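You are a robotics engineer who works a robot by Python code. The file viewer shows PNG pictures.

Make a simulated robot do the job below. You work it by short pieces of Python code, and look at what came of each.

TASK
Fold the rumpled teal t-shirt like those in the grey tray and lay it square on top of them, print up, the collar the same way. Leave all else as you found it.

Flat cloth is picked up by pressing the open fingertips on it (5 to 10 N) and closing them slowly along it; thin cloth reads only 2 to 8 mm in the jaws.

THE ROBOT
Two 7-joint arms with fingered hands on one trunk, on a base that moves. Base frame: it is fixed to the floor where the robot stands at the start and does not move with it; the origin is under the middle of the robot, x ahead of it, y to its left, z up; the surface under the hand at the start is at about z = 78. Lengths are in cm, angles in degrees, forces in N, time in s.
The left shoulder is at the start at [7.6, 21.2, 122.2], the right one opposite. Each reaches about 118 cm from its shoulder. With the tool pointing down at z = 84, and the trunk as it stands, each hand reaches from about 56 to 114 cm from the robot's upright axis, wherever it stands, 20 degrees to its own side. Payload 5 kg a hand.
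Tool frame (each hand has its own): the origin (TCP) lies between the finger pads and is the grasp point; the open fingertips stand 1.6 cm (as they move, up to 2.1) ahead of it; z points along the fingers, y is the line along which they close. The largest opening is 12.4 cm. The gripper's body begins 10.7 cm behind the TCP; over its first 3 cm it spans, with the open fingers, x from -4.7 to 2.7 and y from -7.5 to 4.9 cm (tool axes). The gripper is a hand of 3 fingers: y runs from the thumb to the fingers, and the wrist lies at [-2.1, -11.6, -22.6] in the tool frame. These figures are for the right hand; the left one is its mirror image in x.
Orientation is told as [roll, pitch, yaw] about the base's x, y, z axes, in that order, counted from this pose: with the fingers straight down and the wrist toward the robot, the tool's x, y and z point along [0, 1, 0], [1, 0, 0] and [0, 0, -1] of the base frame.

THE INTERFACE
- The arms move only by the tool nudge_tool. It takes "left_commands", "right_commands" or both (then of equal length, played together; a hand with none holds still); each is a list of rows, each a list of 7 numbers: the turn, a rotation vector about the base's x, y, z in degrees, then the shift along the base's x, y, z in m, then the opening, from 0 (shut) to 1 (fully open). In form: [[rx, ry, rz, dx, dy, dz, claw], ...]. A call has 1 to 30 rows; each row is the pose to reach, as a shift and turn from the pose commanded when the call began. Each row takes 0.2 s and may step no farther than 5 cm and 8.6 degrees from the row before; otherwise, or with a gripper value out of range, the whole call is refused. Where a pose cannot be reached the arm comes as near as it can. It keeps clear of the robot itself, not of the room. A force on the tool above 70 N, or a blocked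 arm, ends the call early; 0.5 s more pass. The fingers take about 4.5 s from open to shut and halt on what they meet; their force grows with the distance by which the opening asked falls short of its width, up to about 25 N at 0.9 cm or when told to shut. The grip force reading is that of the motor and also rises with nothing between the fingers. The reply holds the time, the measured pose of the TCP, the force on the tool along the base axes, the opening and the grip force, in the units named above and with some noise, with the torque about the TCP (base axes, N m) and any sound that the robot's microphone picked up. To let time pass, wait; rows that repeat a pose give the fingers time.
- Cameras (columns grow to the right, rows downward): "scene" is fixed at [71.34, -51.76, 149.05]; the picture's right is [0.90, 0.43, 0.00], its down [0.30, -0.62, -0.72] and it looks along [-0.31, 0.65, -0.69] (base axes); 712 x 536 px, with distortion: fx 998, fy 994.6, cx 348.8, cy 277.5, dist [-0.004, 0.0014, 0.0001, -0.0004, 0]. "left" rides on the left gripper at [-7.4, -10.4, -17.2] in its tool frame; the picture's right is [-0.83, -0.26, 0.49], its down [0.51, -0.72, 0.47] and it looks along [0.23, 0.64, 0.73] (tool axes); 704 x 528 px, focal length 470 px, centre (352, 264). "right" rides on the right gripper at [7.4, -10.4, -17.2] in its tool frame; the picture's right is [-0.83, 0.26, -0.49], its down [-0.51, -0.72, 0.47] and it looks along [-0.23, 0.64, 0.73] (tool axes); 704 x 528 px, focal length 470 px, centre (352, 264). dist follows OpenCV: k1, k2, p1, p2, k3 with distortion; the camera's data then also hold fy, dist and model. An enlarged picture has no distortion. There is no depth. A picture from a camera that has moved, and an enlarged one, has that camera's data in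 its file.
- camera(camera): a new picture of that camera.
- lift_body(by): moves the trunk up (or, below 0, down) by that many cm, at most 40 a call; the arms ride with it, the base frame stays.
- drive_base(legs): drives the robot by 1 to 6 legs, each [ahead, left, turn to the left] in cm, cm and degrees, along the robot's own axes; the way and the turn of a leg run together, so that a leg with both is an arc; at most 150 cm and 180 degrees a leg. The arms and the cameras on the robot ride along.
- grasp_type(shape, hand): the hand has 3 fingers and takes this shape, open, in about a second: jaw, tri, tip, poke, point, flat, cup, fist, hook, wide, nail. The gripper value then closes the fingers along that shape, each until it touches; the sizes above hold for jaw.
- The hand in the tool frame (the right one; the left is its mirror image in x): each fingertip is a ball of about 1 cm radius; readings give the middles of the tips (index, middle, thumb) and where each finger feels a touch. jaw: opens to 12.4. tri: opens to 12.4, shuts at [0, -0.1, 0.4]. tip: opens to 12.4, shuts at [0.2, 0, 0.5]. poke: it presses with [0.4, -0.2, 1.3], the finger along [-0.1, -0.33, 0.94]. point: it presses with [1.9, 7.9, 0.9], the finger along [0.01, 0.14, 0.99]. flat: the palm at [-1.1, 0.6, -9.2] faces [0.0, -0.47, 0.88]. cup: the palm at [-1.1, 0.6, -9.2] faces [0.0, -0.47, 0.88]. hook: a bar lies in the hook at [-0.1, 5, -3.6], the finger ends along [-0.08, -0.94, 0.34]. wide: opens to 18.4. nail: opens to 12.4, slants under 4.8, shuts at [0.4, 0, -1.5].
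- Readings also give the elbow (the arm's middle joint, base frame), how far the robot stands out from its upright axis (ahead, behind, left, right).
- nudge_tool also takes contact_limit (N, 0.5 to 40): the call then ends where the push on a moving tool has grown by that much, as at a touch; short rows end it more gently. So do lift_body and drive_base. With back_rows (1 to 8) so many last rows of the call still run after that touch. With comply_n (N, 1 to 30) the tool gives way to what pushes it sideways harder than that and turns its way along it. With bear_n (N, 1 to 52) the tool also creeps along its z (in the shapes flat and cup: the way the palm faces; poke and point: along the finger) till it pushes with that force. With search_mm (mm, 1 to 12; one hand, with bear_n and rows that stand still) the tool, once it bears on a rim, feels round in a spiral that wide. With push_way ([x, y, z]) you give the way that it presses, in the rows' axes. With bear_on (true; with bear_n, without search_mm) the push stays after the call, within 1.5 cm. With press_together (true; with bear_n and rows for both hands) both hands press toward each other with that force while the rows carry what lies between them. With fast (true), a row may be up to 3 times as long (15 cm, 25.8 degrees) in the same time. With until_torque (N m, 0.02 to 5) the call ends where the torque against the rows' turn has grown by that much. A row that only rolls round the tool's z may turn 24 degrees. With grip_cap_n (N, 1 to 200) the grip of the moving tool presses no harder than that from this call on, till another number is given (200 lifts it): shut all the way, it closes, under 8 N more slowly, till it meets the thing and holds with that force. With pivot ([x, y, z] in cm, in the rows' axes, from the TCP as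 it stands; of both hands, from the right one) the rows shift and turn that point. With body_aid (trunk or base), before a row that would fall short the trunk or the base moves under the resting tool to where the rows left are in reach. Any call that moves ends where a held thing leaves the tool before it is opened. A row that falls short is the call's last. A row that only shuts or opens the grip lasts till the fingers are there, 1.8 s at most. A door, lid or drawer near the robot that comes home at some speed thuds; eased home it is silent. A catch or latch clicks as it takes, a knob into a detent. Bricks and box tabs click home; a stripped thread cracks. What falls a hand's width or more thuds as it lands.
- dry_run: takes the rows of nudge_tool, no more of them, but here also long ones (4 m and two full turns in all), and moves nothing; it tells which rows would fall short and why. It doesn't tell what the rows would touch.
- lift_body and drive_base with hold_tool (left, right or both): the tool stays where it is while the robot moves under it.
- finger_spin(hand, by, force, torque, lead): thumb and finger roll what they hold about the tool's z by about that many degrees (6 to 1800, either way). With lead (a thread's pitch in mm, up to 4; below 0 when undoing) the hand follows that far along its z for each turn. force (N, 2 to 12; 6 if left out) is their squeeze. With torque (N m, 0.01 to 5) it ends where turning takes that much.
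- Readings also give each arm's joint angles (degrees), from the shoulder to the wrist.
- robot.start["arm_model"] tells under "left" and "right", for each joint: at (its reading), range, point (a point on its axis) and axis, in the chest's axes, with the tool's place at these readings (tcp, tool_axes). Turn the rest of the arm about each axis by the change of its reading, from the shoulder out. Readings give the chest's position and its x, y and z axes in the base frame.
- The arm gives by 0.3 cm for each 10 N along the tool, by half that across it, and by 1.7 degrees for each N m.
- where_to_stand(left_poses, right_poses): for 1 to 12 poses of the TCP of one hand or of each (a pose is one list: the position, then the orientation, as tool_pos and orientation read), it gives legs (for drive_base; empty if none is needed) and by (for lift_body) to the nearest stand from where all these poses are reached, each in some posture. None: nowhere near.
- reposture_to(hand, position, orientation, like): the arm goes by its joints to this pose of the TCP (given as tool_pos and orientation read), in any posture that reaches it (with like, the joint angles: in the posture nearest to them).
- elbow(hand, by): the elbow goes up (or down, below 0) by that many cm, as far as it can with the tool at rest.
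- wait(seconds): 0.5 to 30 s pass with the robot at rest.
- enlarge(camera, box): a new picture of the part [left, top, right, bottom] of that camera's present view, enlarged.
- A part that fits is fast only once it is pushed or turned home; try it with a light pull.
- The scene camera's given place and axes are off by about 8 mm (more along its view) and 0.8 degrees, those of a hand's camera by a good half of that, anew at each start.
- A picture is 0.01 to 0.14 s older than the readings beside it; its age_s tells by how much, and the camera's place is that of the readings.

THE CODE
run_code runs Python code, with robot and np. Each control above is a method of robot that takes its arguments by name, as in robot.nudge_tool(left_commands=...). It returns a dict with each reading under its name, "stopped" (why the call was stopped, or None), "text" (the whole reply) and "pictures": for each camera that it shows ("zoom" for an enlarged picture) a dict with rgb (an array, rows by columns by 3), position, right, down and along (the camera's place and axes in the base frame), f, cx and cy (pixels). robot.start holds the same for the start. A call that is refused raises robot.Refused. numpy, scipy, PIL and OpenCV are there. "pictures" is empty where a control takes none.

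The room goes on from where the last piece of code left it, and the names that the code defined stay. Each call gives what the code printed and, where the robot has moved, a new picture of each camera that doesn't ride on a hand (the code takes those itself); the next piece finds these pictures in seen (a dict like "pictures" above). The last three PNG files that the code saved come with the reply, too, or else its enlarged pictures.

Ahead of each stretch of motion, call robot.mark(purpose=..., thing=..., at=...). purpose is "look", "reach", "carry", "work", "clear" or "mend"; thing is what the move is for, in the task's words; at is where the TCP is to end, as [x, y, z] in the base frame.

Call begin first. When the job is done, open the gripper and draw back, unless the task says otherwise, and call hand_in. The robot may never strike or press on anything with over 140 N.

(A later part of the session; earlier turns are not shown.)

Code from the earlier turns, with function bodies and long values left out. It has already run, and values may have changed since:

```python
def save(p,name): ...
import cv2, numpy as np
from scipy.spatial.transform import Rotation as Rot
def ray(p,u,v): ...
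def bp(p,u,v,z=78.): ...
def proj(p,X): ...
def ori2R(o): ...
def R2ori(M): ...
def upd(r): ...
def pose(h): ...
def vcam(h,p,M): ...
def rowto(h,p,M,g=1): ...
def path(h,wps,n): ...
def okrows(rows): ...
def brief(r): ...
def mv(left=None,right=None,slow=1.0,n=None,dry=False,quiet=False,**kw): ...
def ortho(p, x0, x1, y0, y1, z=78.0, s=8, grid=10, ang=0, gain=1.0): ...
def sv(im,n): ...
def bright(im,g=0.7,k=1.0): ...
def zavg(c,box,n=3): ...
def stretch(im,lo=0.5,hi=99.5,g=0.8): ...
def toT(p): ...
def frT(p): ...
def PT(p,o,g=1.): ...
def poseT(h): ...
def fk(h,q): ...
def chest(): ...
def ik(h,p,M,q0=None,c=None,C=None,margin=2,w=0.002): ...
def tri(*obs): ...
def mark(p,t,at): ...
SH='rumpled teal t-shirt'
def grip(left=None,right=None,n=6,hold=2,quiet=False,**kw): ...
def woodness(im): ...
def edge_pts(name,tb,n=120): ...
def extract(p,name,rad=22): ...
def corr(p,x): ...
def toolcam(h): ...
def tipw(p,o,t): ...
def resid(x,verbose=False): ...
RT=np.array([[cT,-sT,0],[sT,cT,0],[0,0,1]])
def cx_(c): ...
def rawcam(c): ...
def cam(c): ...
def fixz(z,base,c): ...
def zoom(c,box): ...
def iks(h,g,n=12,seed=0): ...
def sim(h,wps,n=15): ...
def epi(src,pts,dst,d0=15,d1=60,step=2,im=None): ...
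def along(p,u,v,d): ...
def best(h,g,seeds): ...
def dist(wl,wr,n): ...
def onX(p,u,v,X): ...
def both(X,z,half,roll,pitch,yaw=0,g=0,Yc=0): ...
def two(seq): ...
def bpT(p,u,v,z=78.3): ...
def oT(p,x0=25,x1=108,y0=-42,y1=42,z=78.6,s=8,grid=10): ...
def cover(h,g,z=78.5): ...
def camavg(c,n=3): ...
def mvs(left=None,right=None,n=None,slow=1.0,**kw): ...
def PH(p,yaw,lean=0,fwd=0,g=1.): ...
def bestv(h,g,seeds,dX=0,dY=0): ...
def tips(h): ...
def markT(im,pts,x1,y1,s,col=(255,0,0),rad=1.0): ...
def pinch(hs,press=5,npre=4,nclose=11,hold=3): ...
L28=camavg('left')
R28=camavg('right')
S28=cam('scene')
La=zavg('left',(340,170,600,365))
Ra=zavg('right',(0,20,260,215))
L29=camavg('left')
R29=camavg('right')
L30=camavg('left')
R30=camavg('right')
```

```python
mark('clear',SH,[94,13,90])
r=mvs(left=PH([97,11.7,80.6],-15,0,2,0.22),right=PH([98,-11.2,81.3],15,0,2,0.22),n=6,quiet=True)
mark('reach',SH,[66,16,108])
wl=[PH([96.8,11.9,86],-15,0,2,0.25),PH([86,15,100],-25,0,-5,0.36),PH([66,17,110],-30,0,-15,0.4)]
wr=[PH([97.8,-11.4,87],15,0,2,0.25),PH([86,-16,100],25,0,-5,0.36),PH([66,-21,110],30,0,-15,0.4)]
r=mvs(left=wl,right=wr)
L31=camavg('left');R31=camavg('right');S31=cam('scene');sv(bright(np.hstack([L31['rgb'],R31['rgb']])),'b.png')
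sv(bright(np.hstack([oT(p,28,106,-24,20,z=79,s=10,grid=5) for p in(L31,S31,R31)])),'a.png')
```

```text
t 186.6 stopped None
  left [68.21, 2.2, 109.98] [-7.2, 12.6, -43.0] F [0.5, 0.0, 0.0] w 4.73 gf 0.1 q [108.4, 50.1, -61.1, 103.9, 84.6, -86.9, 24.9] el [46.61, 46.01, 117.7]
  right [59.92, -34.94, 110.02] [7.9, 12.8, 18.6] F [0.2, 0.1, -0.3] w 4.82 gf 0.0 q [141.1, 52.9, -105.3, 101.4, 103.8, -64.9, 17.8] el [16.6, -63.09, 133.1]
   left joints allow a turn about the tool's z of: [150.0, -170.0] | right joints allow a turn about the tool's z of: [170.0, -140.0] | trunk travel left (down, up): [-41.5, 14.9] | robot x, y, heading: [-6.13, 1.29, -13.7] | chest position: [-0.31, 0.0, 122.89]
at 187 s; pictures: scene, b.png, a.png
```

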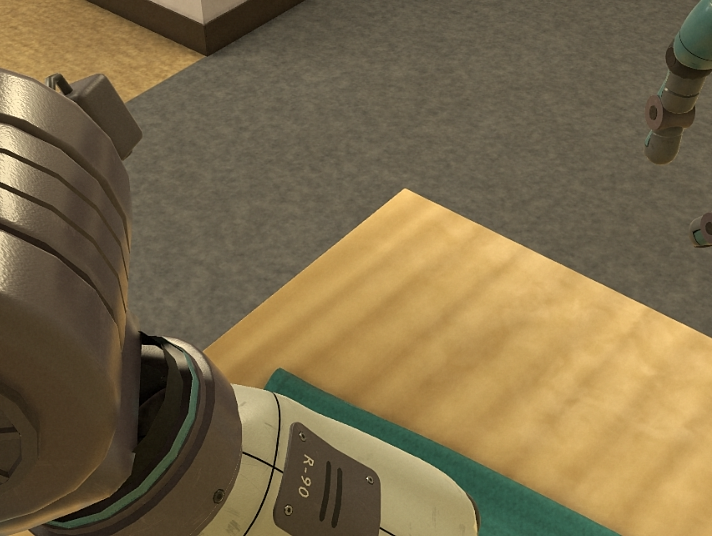

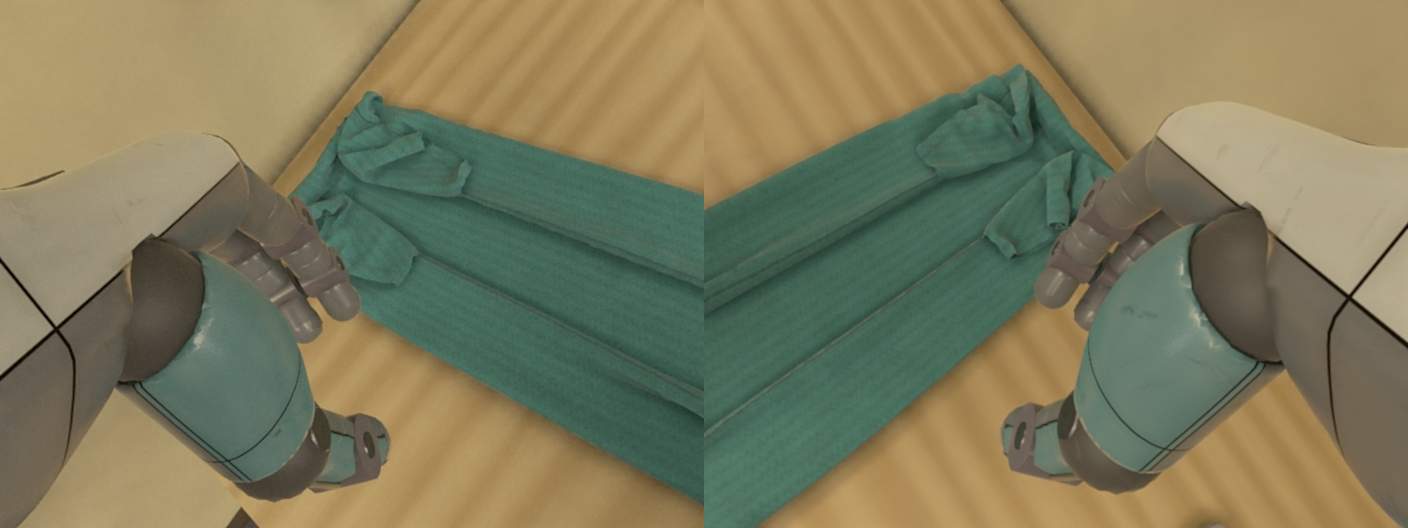

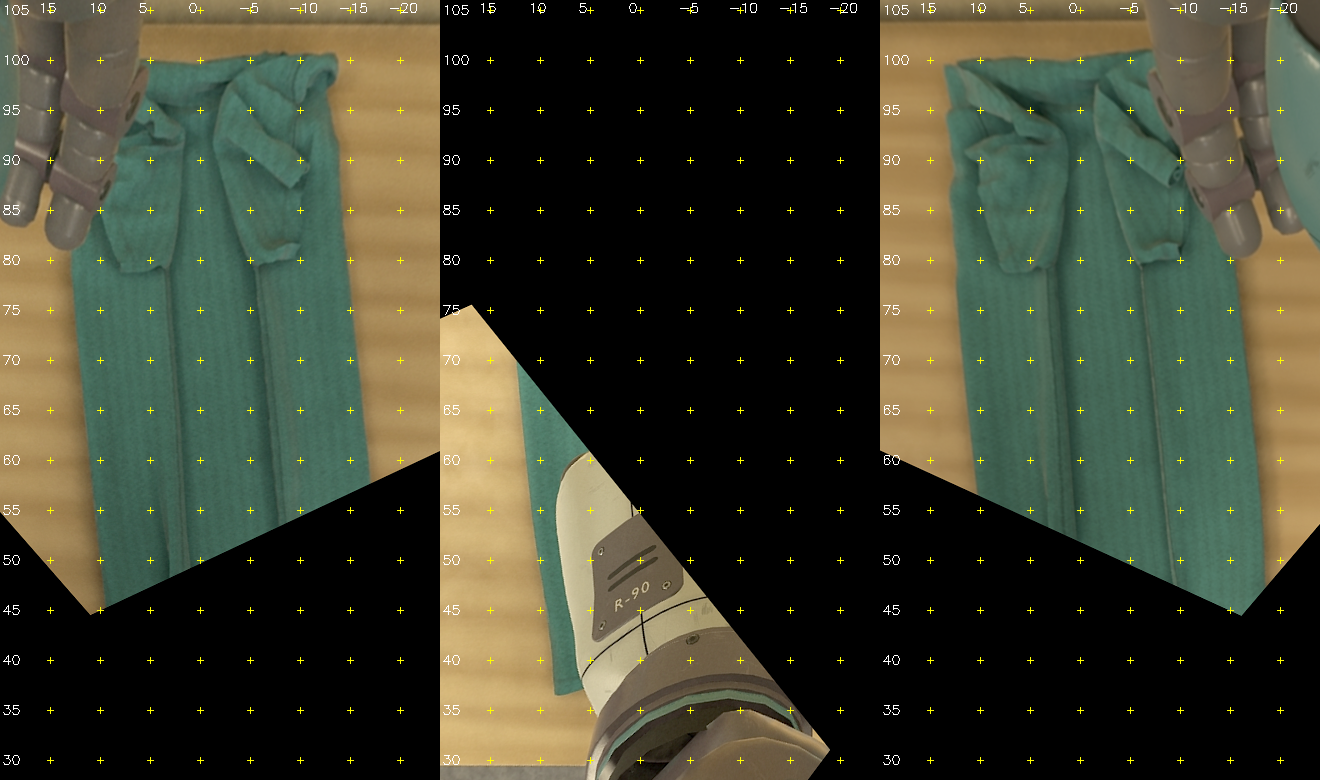

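```python
mark('reach',SH,[38,6.3,86])
r=upd(robot.drive_base(legs=[[-7,0,0]]));brief(r)
wl=[PH([46,10,97],-18,0,-5,0.38),PH([38.2,6.3,85.5],-8,0,0,0.38)]
wr=[PH([47,-19,97],24,0,-5,0.38),PH([40.3,-16.2,85.5],19,0,0,0.38)]
print(robot.dry_run(left_commands=[rowto('left',*PH([38,6.3,79.3],-8)[:2]),rowto('left',*PH([39,6.3,90],-8)[:2])],right_commands=[rowto('right',*PH([40,-16.2,79.3],19)[:2]),rowto('right',*PH([41,-16.2,90],19)[:2])])['text'])
r=mvs(left=wl,right=wr)
L32=camavg('left');R32=camavg('right');S32=cam('scene');sv(bright(np.hstack([L32['rgb'],R32['rgb']])),'b.png')
a=markT(bright(oT(L32,28,56,-22,14,z=78.8,s=19,grid=5)),tips('left'),56,14,19);b=markT(bright(oT(R32,28,56,-22,14,z=78.8,s=19,grid=5)),tips('right'),56,14,19)
sv(np.hstack([a,b]),'a.png')
```

```text
t 188.2 stopped None
  left [61.47, 4.02, 109.85] [-7.3, 12.7, -42.9] F [0.8, -0.6, -0.1] w 4.73 gf 0.1 q [108.4, 50.1, -61.1, 103.9, 84.6, -86.9, 24.9] el [39.59, 47.8, 117.71]
  right [53.23, -33.13, 109.86] [8.0, 12.9, 18.7] F [0.8, -0.2, -0.1] w 4.82 gf 0.1 q [141.1, 52.9, -105.4, 101.5, 103.8, -64.9, 17.9] el [9.8, -61.31, 133.09]
   trunk travel left (down, up): [-41.4, 14.9] | robot x, y, heading: [-12.65, 3.18, -14.0] | chest position: [-7.03, 1.64, 122.88]
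every row is in reach
left fingertips at the last pose, as now bent (base frame): [[42.2, -4.4, 89.6], [43.1, -2.0, 89.6], [36.0, -1.1, 89.7]]
right fingertips at the last pose, as now bent (base frame): [[39.6, -23.5, 89.6], [39.9, -25.9, 89.6], [32.9, -25.2, 89.7]]
t 190.7 stopped None
  left [38.49, -2.18, 85.59] [0.1, 0.1, -20.6] F [0.7, -0.4, 0.1] w 4.66 gf 0.1 q [85.3, 48.1, -79.0, 142.3, 28.3, -92.5, 79.6] el [35.69, 47.3, 103.41]
  right [35.63, -24.51, 85.57] [0.1, 0.0, 6.3] F [0.1, 0.1, -0.2] w 4.73 gf 0.2 q [122.4, 62.4, -117.5, 140.0, 34.5, -58.8, 75.8] el [4.3, -65.0, 121.8]
   left joints allow a turn about the tool's z of: [260.0, -70.0] | right joints allow a turn about the tool's z of: [100.0, -50.0] | trunk travel left (down, up): [-41.4, 14.9] | robot x, y, heading: [-12.65, 3.19, -14.0] | chest position: [-7.16, 1.66, 122.87]
at 191 s; pictures: scene, b.png, a.png
```

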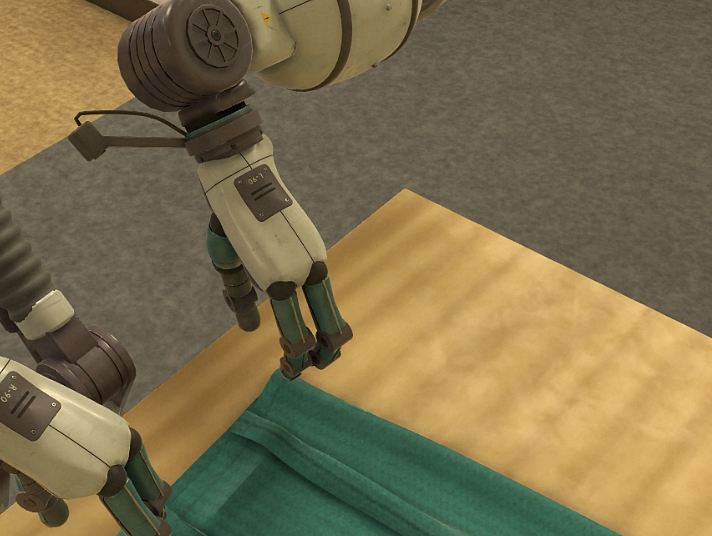

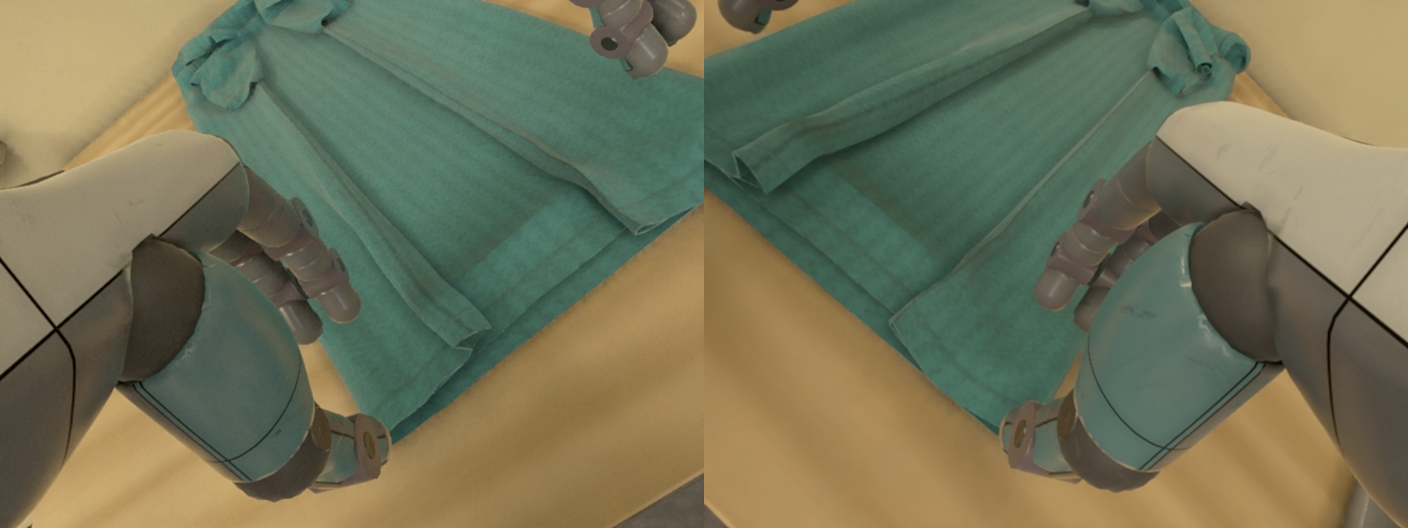

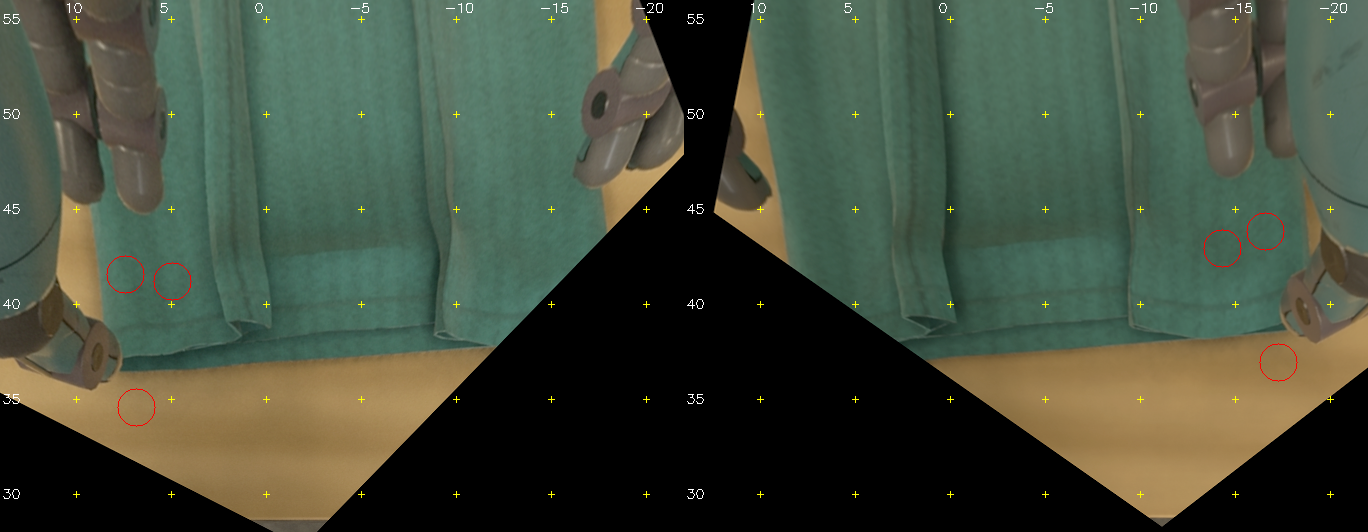

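```python
mark('reach',SH,[37.6,5.7,79.6])
r=mvs(left=PH([37.6,5.7,80.0],-8,0,0,0.37),right=PH([39.9,-15.7,80.2],19,0,0,0.37),n=4,quiet=True)
r=pinch({'left':1,'right':1})
print(poseT('left'),poseT('right'))
L33=cam('left');R33=cam('right');sv(bright(np.hstack([L33['rgb'],R33['rgb']])),'b.png')
```

```text
t 196.1 stopped None
  left [39.83, -3.32, 79.57] [-0.2, -0.4, -20.6] F [0.9, 0.4, 5.3] w 0.29 gf 25.0 q [81.3, 47.0, -82.5, 136.6, 21.3, -86.8, 79.5] el [34.6, 46.9, 100.8]
  right [37.49, -23.84, 80.05] [0.1, -0.1, 6.4] F [-0.4, -0.2, 5.1] w 0.98 gf 25.1 q [115.6, 58.6, -117.3, 134.7, 27.9, -56.8, 78.6] el [7.09, -63.92, 118.69]
   left_mean force: [0.37, -0.25, 5.3] | right_mean force: [-0.44, -0.71, 5.33] | left joints allow a turn about the tool's z of: [260.0, -80.0] | right joints allow a turn about the tool's z of: [100.0, -40.0] | trunk travel left (down, up): [-41.4, 14.9] | robot x, y, heading: [-12.65, 3.19, -14.0] | chest position: [-7.23, 1.7, 122.83]
(array([39.6 ,  5.45, 79.57]), array([-0.2, -0.4, -8. ])) (array([ 41.79, -15.09,  80.05]), array([ 0.1, -0.1, 19. ]))
at 196 s; pictures: scene, b.png
```

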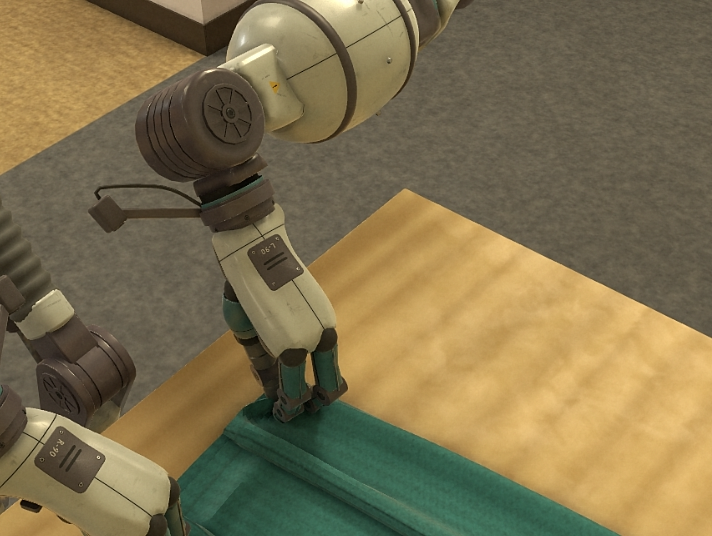

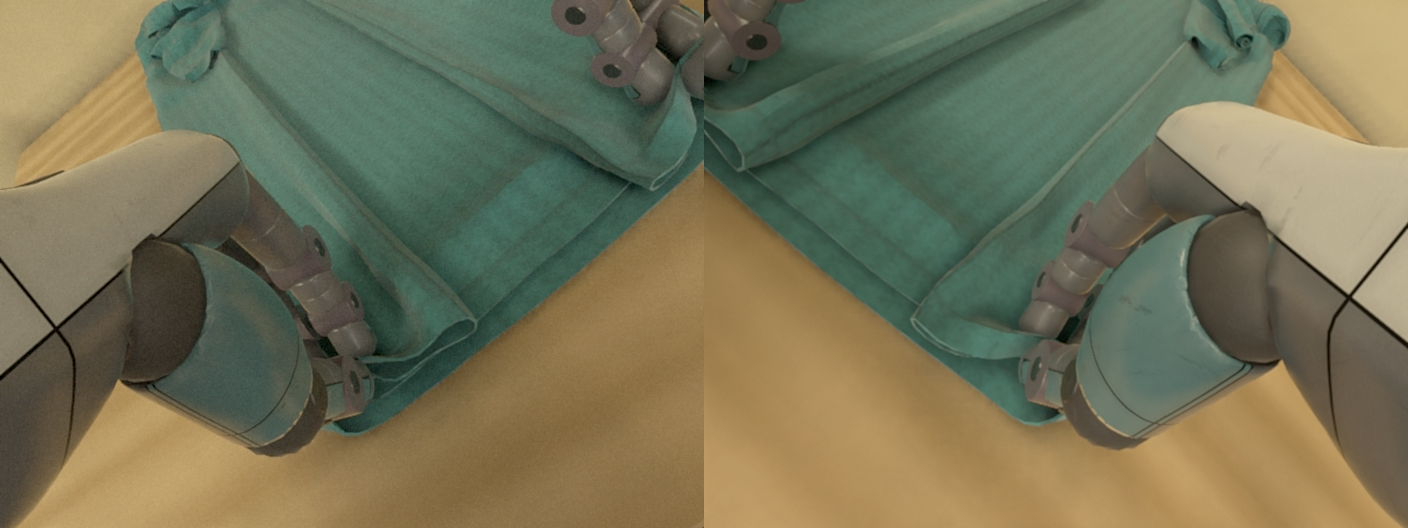

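```python
mark('work',SH,[39.8,5.5,84])
r=mvs(left=PH([39.7,5.6,84],-8,0,0,0),right=PH([41.9,-15.3,84.3],19,0,0,0),n=5)
La=zavg('left',(290,270,560,472),2);Ra=zavg('right',(150,270,420,472),2);sv(stretch(np.hstack([La['rgb'],Ra['rgb']])),'a.png')
Sa=zavg('scene',(90,320,380,536),2);sv(stretch(Sa['rgb']),'b.png')
```

```text
t 197.6 stopped None
  left [39.98, -3.24, 83.76] [0.2, 0.1, -20.7] F [0.2, -0.4, -0.1] w 0.24 gf 25.2 q [84.0, 46.9, -79.3, 138.9, 26.8, -90.6, 78.4] el [35.7, 46.51, 102.4]
  right [37.59, -24.1, 84.09] [0.1, 0.0, 6.3] F [0.4, 0.1, -0.3] w 0.48 gf 25.5 q [120.0, 60.0, -116.3, 136.8, 33.8, -58.0, 76.1] el [6.21, -64.28, 121.0]
   left joints allow a turn about the tool's z of: [260.0, -30.0] | right joints allow a turn about the tool's z of: [100.0, -40.0] | trunk travel left (down, up): [-41.4, 14.9] | robot x, y, heading: [-12.65, 3.19, -14.0] | chest position: [-7.19, 1.67, 122.93]
at 198 s; pictures: scene, a.png, b.png
```

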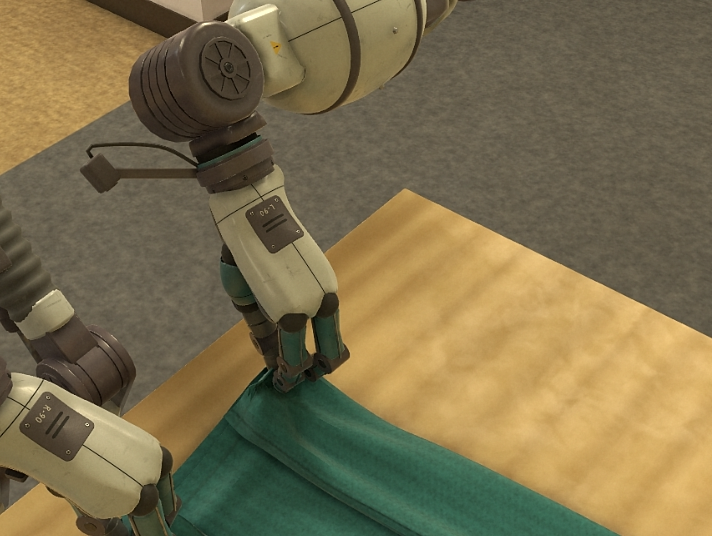

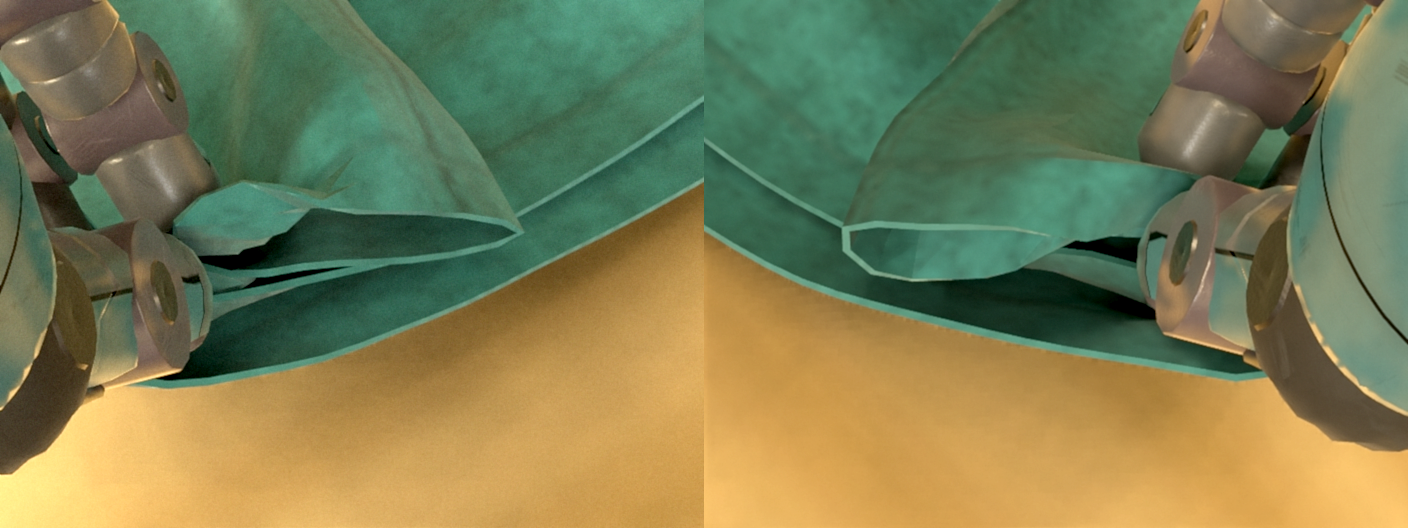

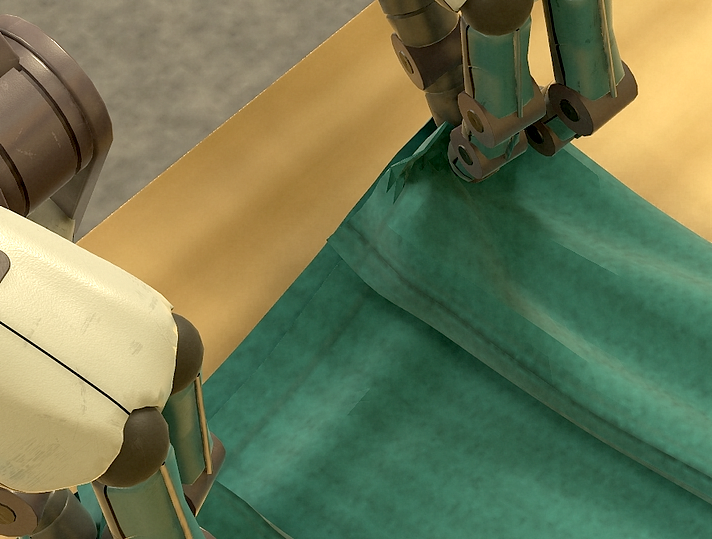

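```python
def pair(c,z,az,half,yawoff=13,fwd=0,g=0,dz=0.25):
    n=np.array([-np.sin(np.radians(az)),np.cos(np.radians(az))]);c=np.array(c,float)
    Rz=Rot.from_euler('z',az,degrees=True).as_matrix();out=[]
    for s_ in(1,-1):
        M=Rz@Rot.from_euler('y',-fwd,degrees=True).as_matrix()@ori2R([0,0,-s_*yawoff])
        out.append((frT(np.r_[c+s_*half*n,z+(dz if s_<0 else 0)]),RT@M,g))
    return out
def pairs(seq):
    ws=[pair(*s) for s in seq];return [w[0] for w in ws],[w[1] for w in ws]
mark('work',SH,[46,6,96])
wl,wr=pairs([((41.8,-4.75),89,6,10.5),((45.5,-4.4),96,6,10.5)])
r=mvs(left=wl,right=wr,n=9)
L34=camavg('left');R34=camavg('right');S34=cam('scene');sv(bright(np.hstack([L34['rgb'],R34['rgb']])),'b.png')
sv(bright(np.hstack([oT(p,50,106,-24,20,z=79.3,s=14,grid=5) for p in(L34,R34)])),'a.png')
```

```text
t 200.1 stopped None
  left [44.7, -3.76, 95.98] [0.1, 0.0, -19.5] F [0.6, -0.4, -0.5] w 0.24 gf 25.5 q [94.6, 45.6, -69.6, 137.3, 43.7, -96.1, 74.9] el [39.31, 45.0, 108.49]
  right [42.28, -24.65, 96.32] [-0.4, -0.1, 6.3] F [0.3, 0.1, -0.4] w 0.46 gf 25.3 q [132.3, 59.1, -110.2, 134.4, 54.6, -60.4, 66.5] el [6.51, -63.91, 127.3]
   left joints allow a turn about the tool's z of: [250.0, -80.0] | right joints allow a turn about the tool's z of: [110.0, -230.0] | trunk travel left (down, up): [-41.4, 14.9] | robot x, y, heading: [-12.65, 3.19, -14.0] | chest position: [-7.19, 1.67, 122.97]
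at 200 s; pictures: scene, b.png, a.png
```

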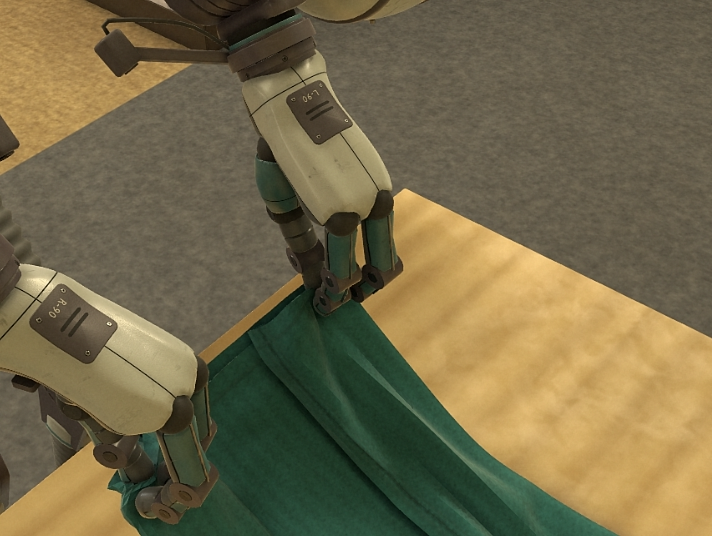

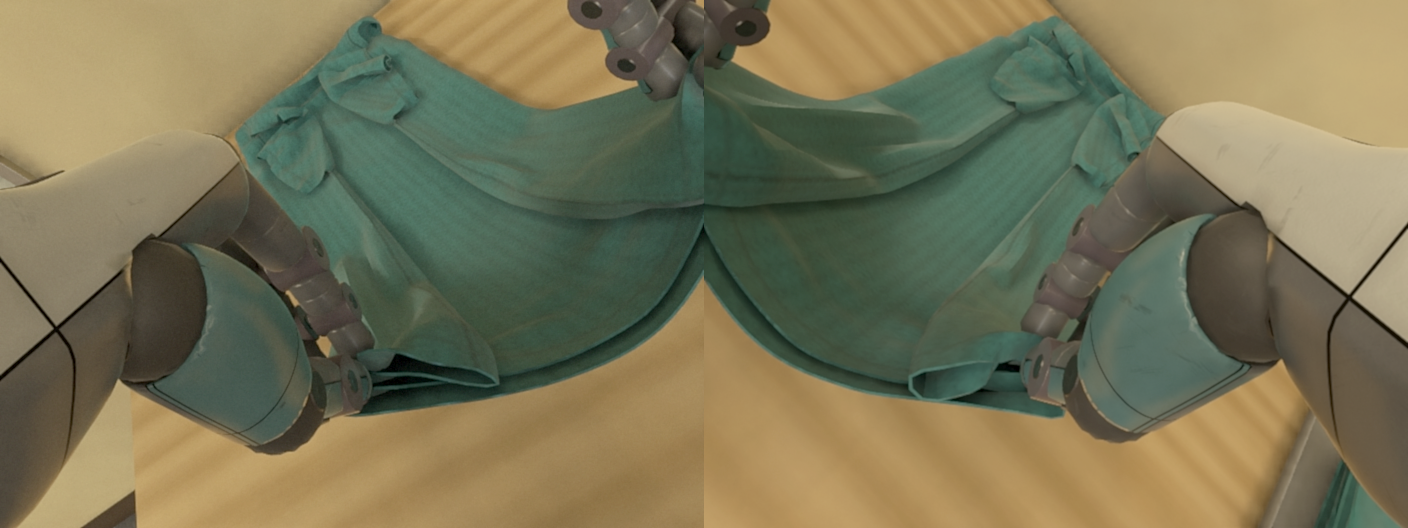

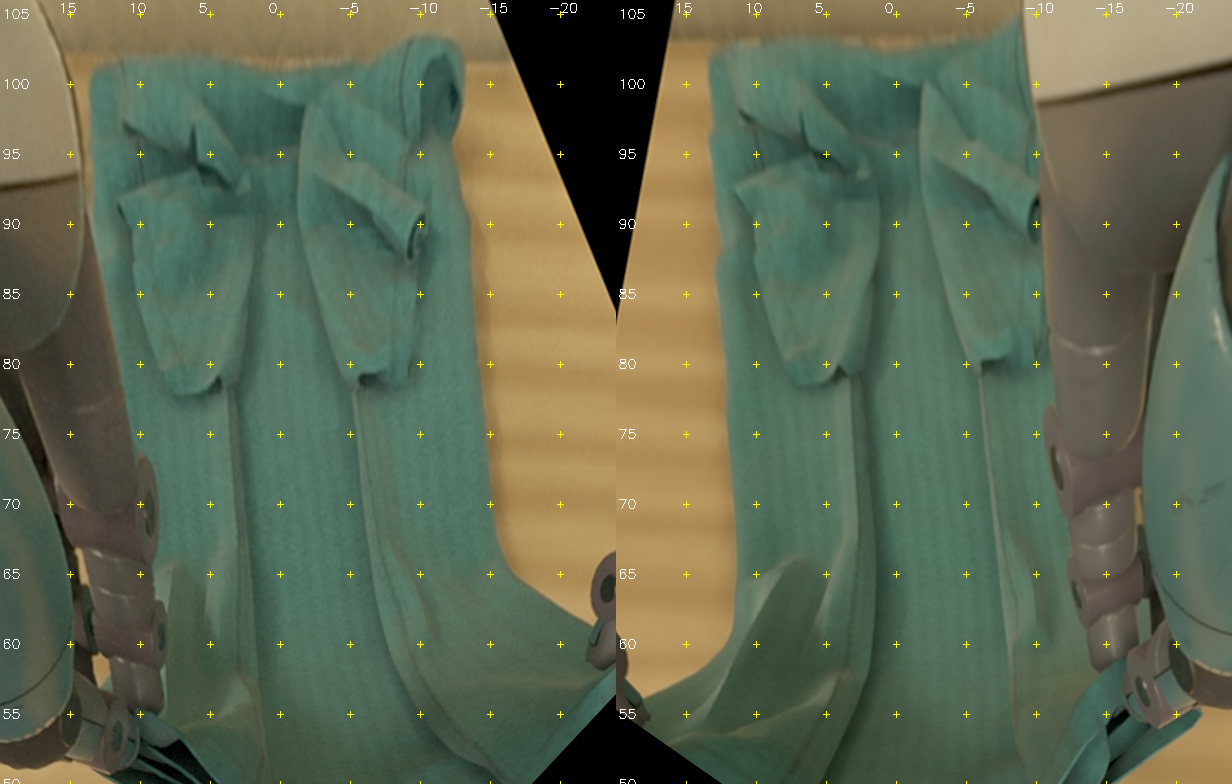

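```python
mark('work',SH,[46,6,106])
wl,wr=pairs([((45.5,-4.4),105.5,6,10.6)])
r=mvs(left=wl,right=wr,n=8)
L35=camavg('left');R35=camavg('right');S35=cam('scene');sv(bright(np.hstack([L35['rgb'],R35['rgb']])),'b.png')
sv(bright(np.hstack([oT(p,50,106,-24,20,z=79.8,s=14,grid=5) for p in(L35,R35)])),'a.png')
```

```text
t 202.5 stopped None
  left [44.65, -3.65, 105.49] [0.0, -0.1, -19.5] F [0.4, -0.3, -0.9] w 0.24 gf 25.1 q [102.7, 43.9, -63.0, 137.1, 55.7, -102.3, 74.6] el [41.51, 43.39, 113.39]
  right [42.25, -24.76, 105.68] [-0.2, 0.2, 6.6] F [0.2, 0.0, -0.6] w 0.46 gf 25.5 q [141.6, 59.8, -106.2, 133.8, 69.1, -63.9, 60.5] el [4.9, -63.8, 131.49]
   left joints allow a turn about the tool's z of: [250.0, -90.0] | right joints allow a turn about the tool's z of: [140.0, -220.0] | trunk travel left (down, up): [-41.4, 14.9] | robot x, y, heading: [-12.65, 3.19, -14.0] | chest position: [-7.15, 1.67, 122.88]
at 203 s; pictures: scene, b.png, a.png
```

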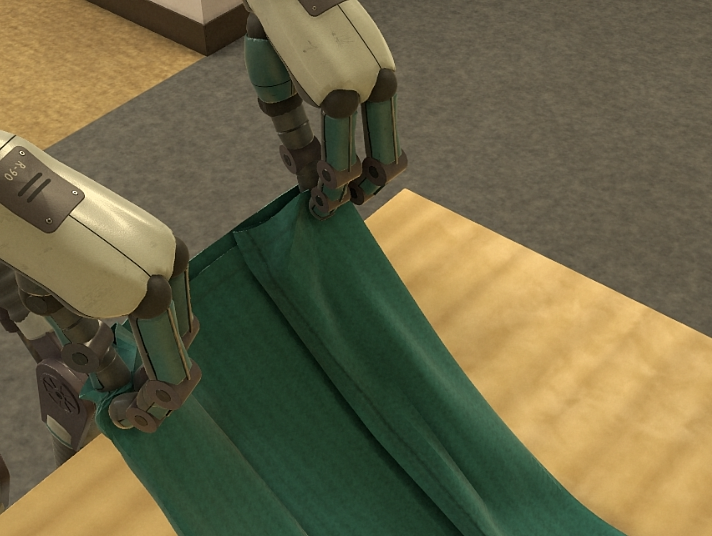

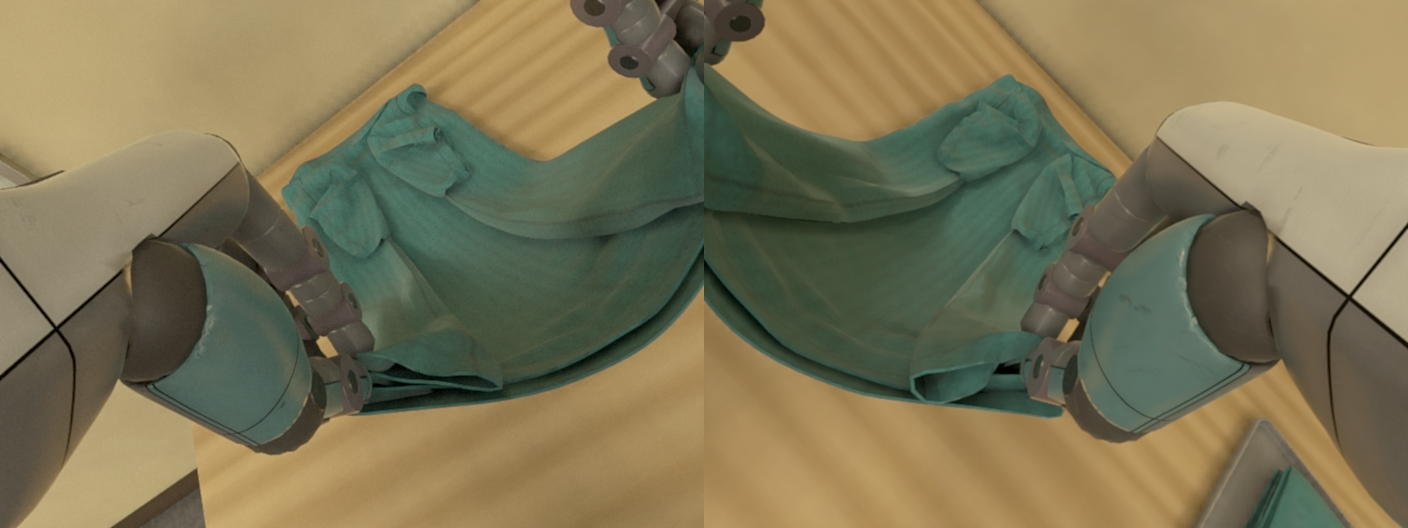

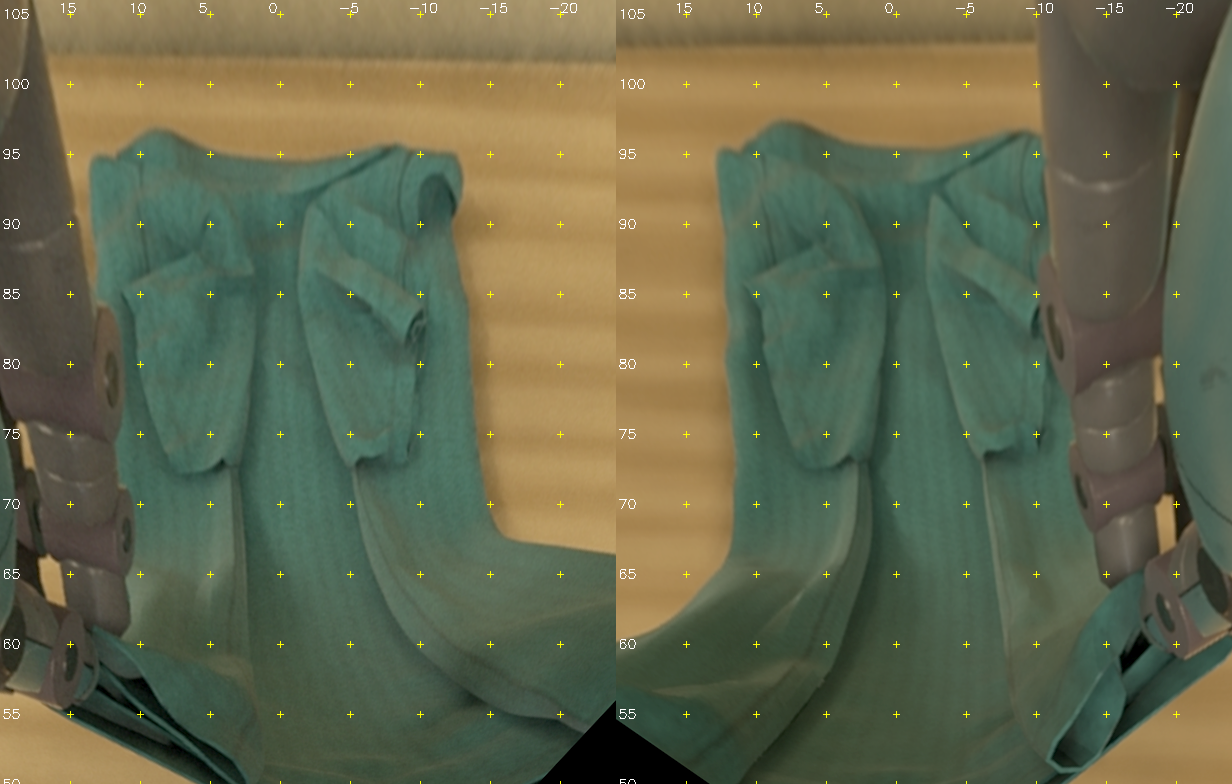

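```python
mark('work',SH,[90,10.5,84])
wl,wr=pairs([((62,-2.6),106,5.5,10.6),((78,-1.1),98.5,5,10.6,13,-2),((87.5,-0.3),89,4.5,10.6,13,-4),((91,0),84,4.5,10.6,13,-5)])
r=mvs(left=wl,right=wr,n=22)
L36=camavg('left');R36=camavg('right');S36=cam('scene');sv(bright(np.hstack([L36['rgb'],R36['rgb']])),'b.png')
sv(bright(np.hstack([oT(p,76,104,-18,18,z=81,s=19,grid=5) for p in(L36,R36)])),'a.png')
print(poseT('left'),poseT('right'))
```

```text
t 207.7 stopped None
  left [90.29, -9.42, 83.99] [-1.1, 5.0, -21.2] F [0.1, -0.3, 0.2] w 0.24 gf 24.9 q [100.7, 16.3, -66.6, 44.6, 55.7, -59.2, 20.1] el [45.59, 21.3, 109.0]
  right [87.25, -30.26, 84.23] [1.5, 4.7, 5.1] F [-0.1, 0.0, -0.1] w 0.46 gf 24.9 q [111.3, 10.5, -97.3, 30.8, 94.1, -47.0, 2.1] el [34.2, -35.49, 115.51]
   left joints allow a turn about the tool's z of: [30.0, -60.0] | right joints allow a turn about the tool's z of: [50.0, -10.0] | trunk travel left (down, up): [-41.4, 14.9] | robot x, y, heading: [-12.65, 3.19, -14.0] | chest position: [-7.18, 1.69, 122.98]
(array([90.17, 10.5 , 83.99]), array([-1.1,  5. , -8.6])) (array([ 91.75, -10.5 ,  84.23]), array([ 1.5,  4.7, 17.7]))
at 208 s; pictures: scene, b.png, a.png
```

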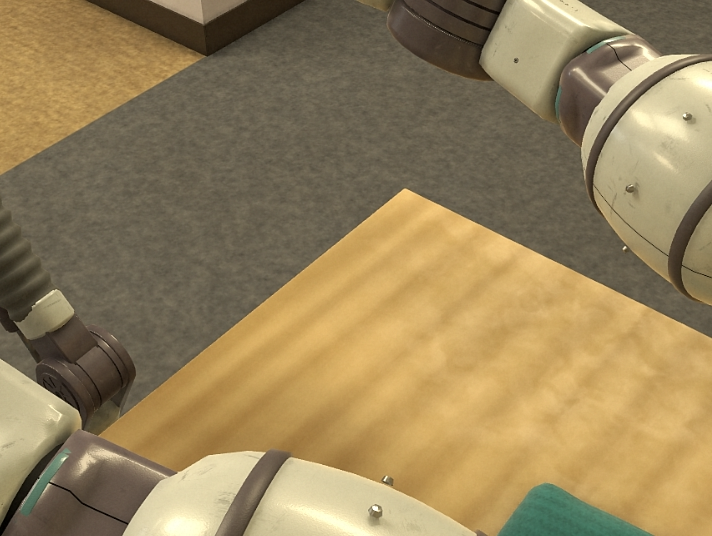

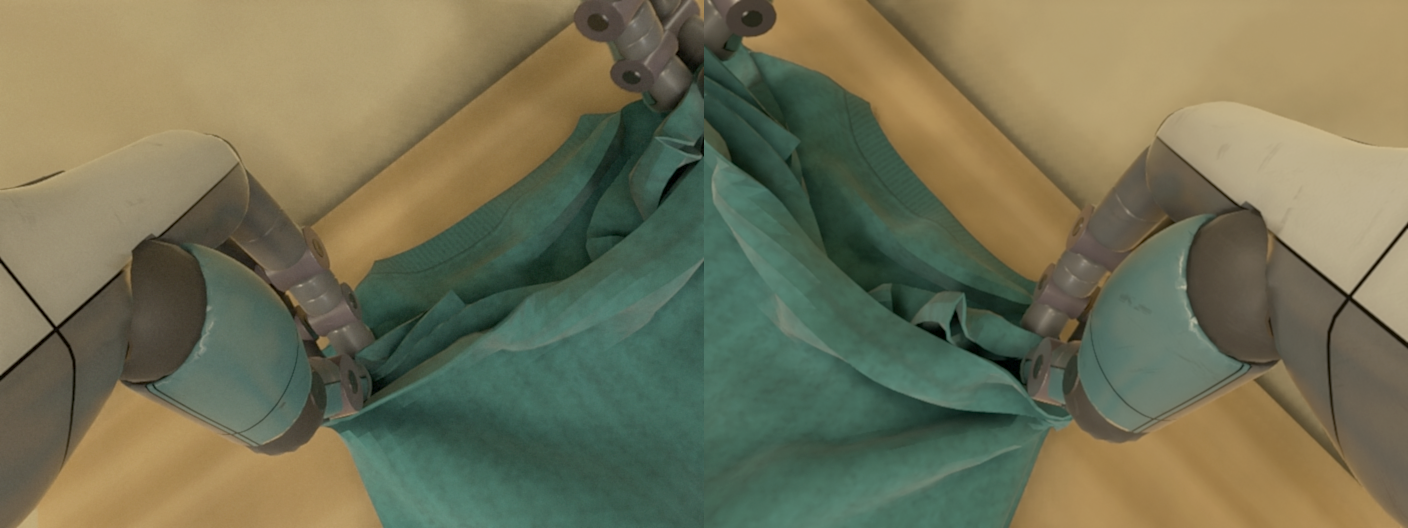

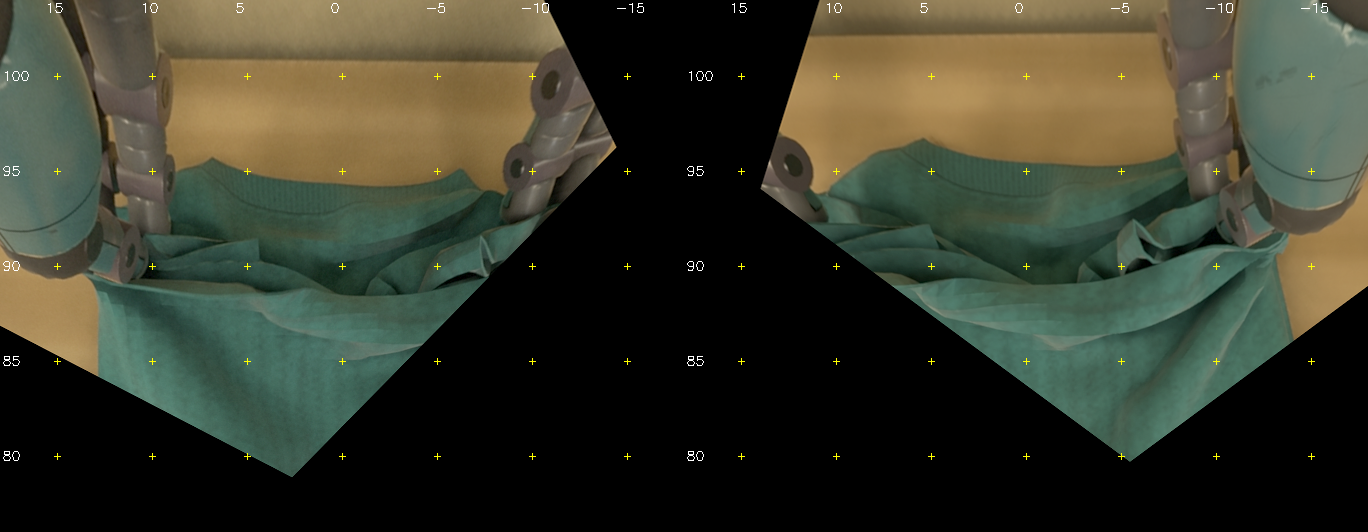

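```python
for z in (79,80): print([bpT(S36,*uv,z) for uv in((545,485),(533,490),(498,534),(645,534))])
print('left tip',tri((L36,373,261),(R36,165,103)))
print('right tip',bpT(L36,583,115,78.5))
La=zavg('left',(330,230,700,508),2);Ra=zavg('right',(0,180,380,465),2);sv(stretch(np.hstack([La['rgb'],Ra['rgb']])),'a.png')
```

```text
[array([62.64, 12.67, 79.  ]), array([62.12, 11.61, 79.  ]), array([62.14,  6.22, 79.  ]), array([71.33, 13.63, 79.  ])]
[array([62.9 , 11.98, 80.  ]), array([62.38, 10.94, 80.  ]), array([62.4 ,  5.63, 80.  ]), array([71.46, 12.93, 80.  ])]
left tip (array([98.86,  7.35, 77.42]), [0.37, 0.37])
right tip [96.82 -7.56 78.5 ]
at 208 s; pictures: a.png
```

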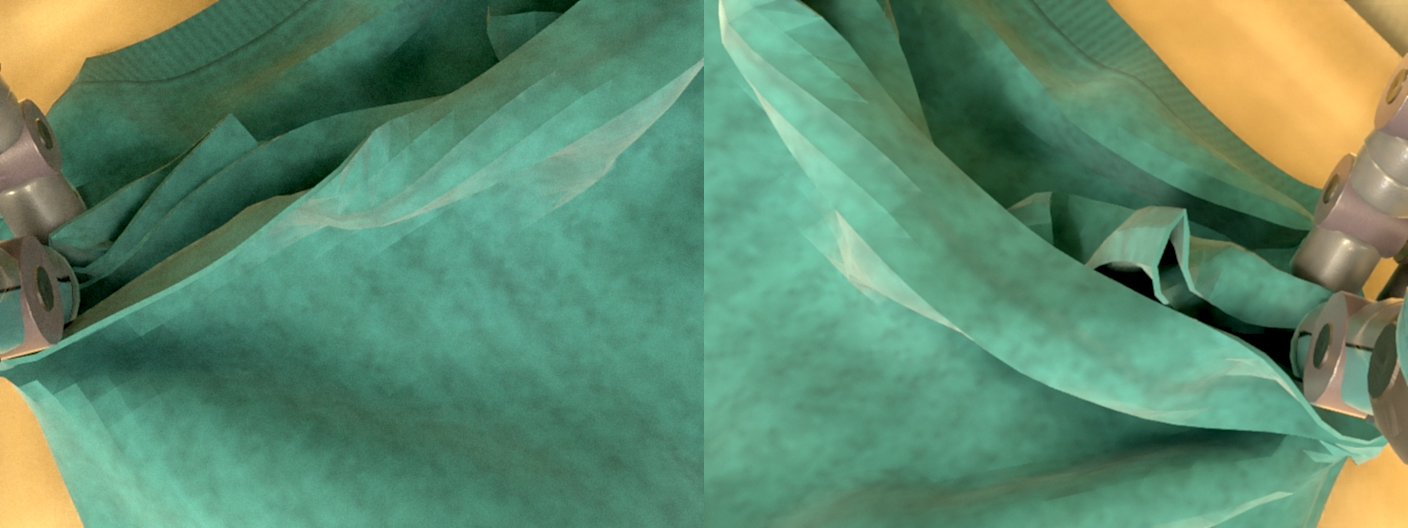

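```python
mark('work',SH,[92.2,10.7,83])
wl,wr=pairs([((92.8,0.15),83.0,3.5,10.7,13,-3)])
r=mvs(left=wl,right=wr,n=4,quiet=True)
mark('clear',SH,[92,11,89])
wl,wr=pairs([((93.6,0.2),83.3,3.5,10.7,13,-2,0.2)])
r=mvs(left=wl,right=wr,n=5,quiet=True)
wl,wr=pairs([((94,0.2),86.5,3.5,10.8,13,0,0.22),((92.5,0.1),90,3,11,13,0,0.5)])
r=mvs(left=wl,right=wr,n=7)
L37=camavg('left');R37=camavg('right');S37=cam('scene');sv(bright(np.hstack([L37['rgb'],R37['rgb']])),'b.png')
a=markT(bright(oT(L37,76,104,-18,18,z=80,s=19,grid=5)),tips('left'),104,18,19);b=markT(bright(oT(R37,76,104,-18,18,z=80,s=19,grid=5)),tips('right'),104,18,19)
sv(np.hstack([a,b]),'a.png')
```

```text
t 213.0 stopped None
  left [92.18, -9.31, 89.94] [-0.1, -0.1, -22.4] F [0.5, -0.5, 0.1] w 5.59 gf 0.0 q [103.6, 18.5, -66.8, 48.5, 55.0, -58.3, 20.6] el [46.22, 23.01, 111.09]
  right [88.52, -30.95, 90.21] [-0.1, -0.3, 3.1] F [0.2, 0.0, -0.5] w 5.74 gf 0.1 q [116.6, 14.3, -101.6, 39.5, 90.9, -43.9, 11.5] el [33.38, -38.61, 119.4]
   left joints allow a turn about the tool's z of: [40.0, -70.0] | right joints allow a turn about the tool's z of: [60.0, -20.0] | trunk travel left (down, up): [-41.4, 14.9] | robot x, y, heading: [-12.65, 3.19, -14.0] | chest position: [-7.16, 1.69, 122.84]
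at 213 s; pictures: scene, b.png, a.png
```

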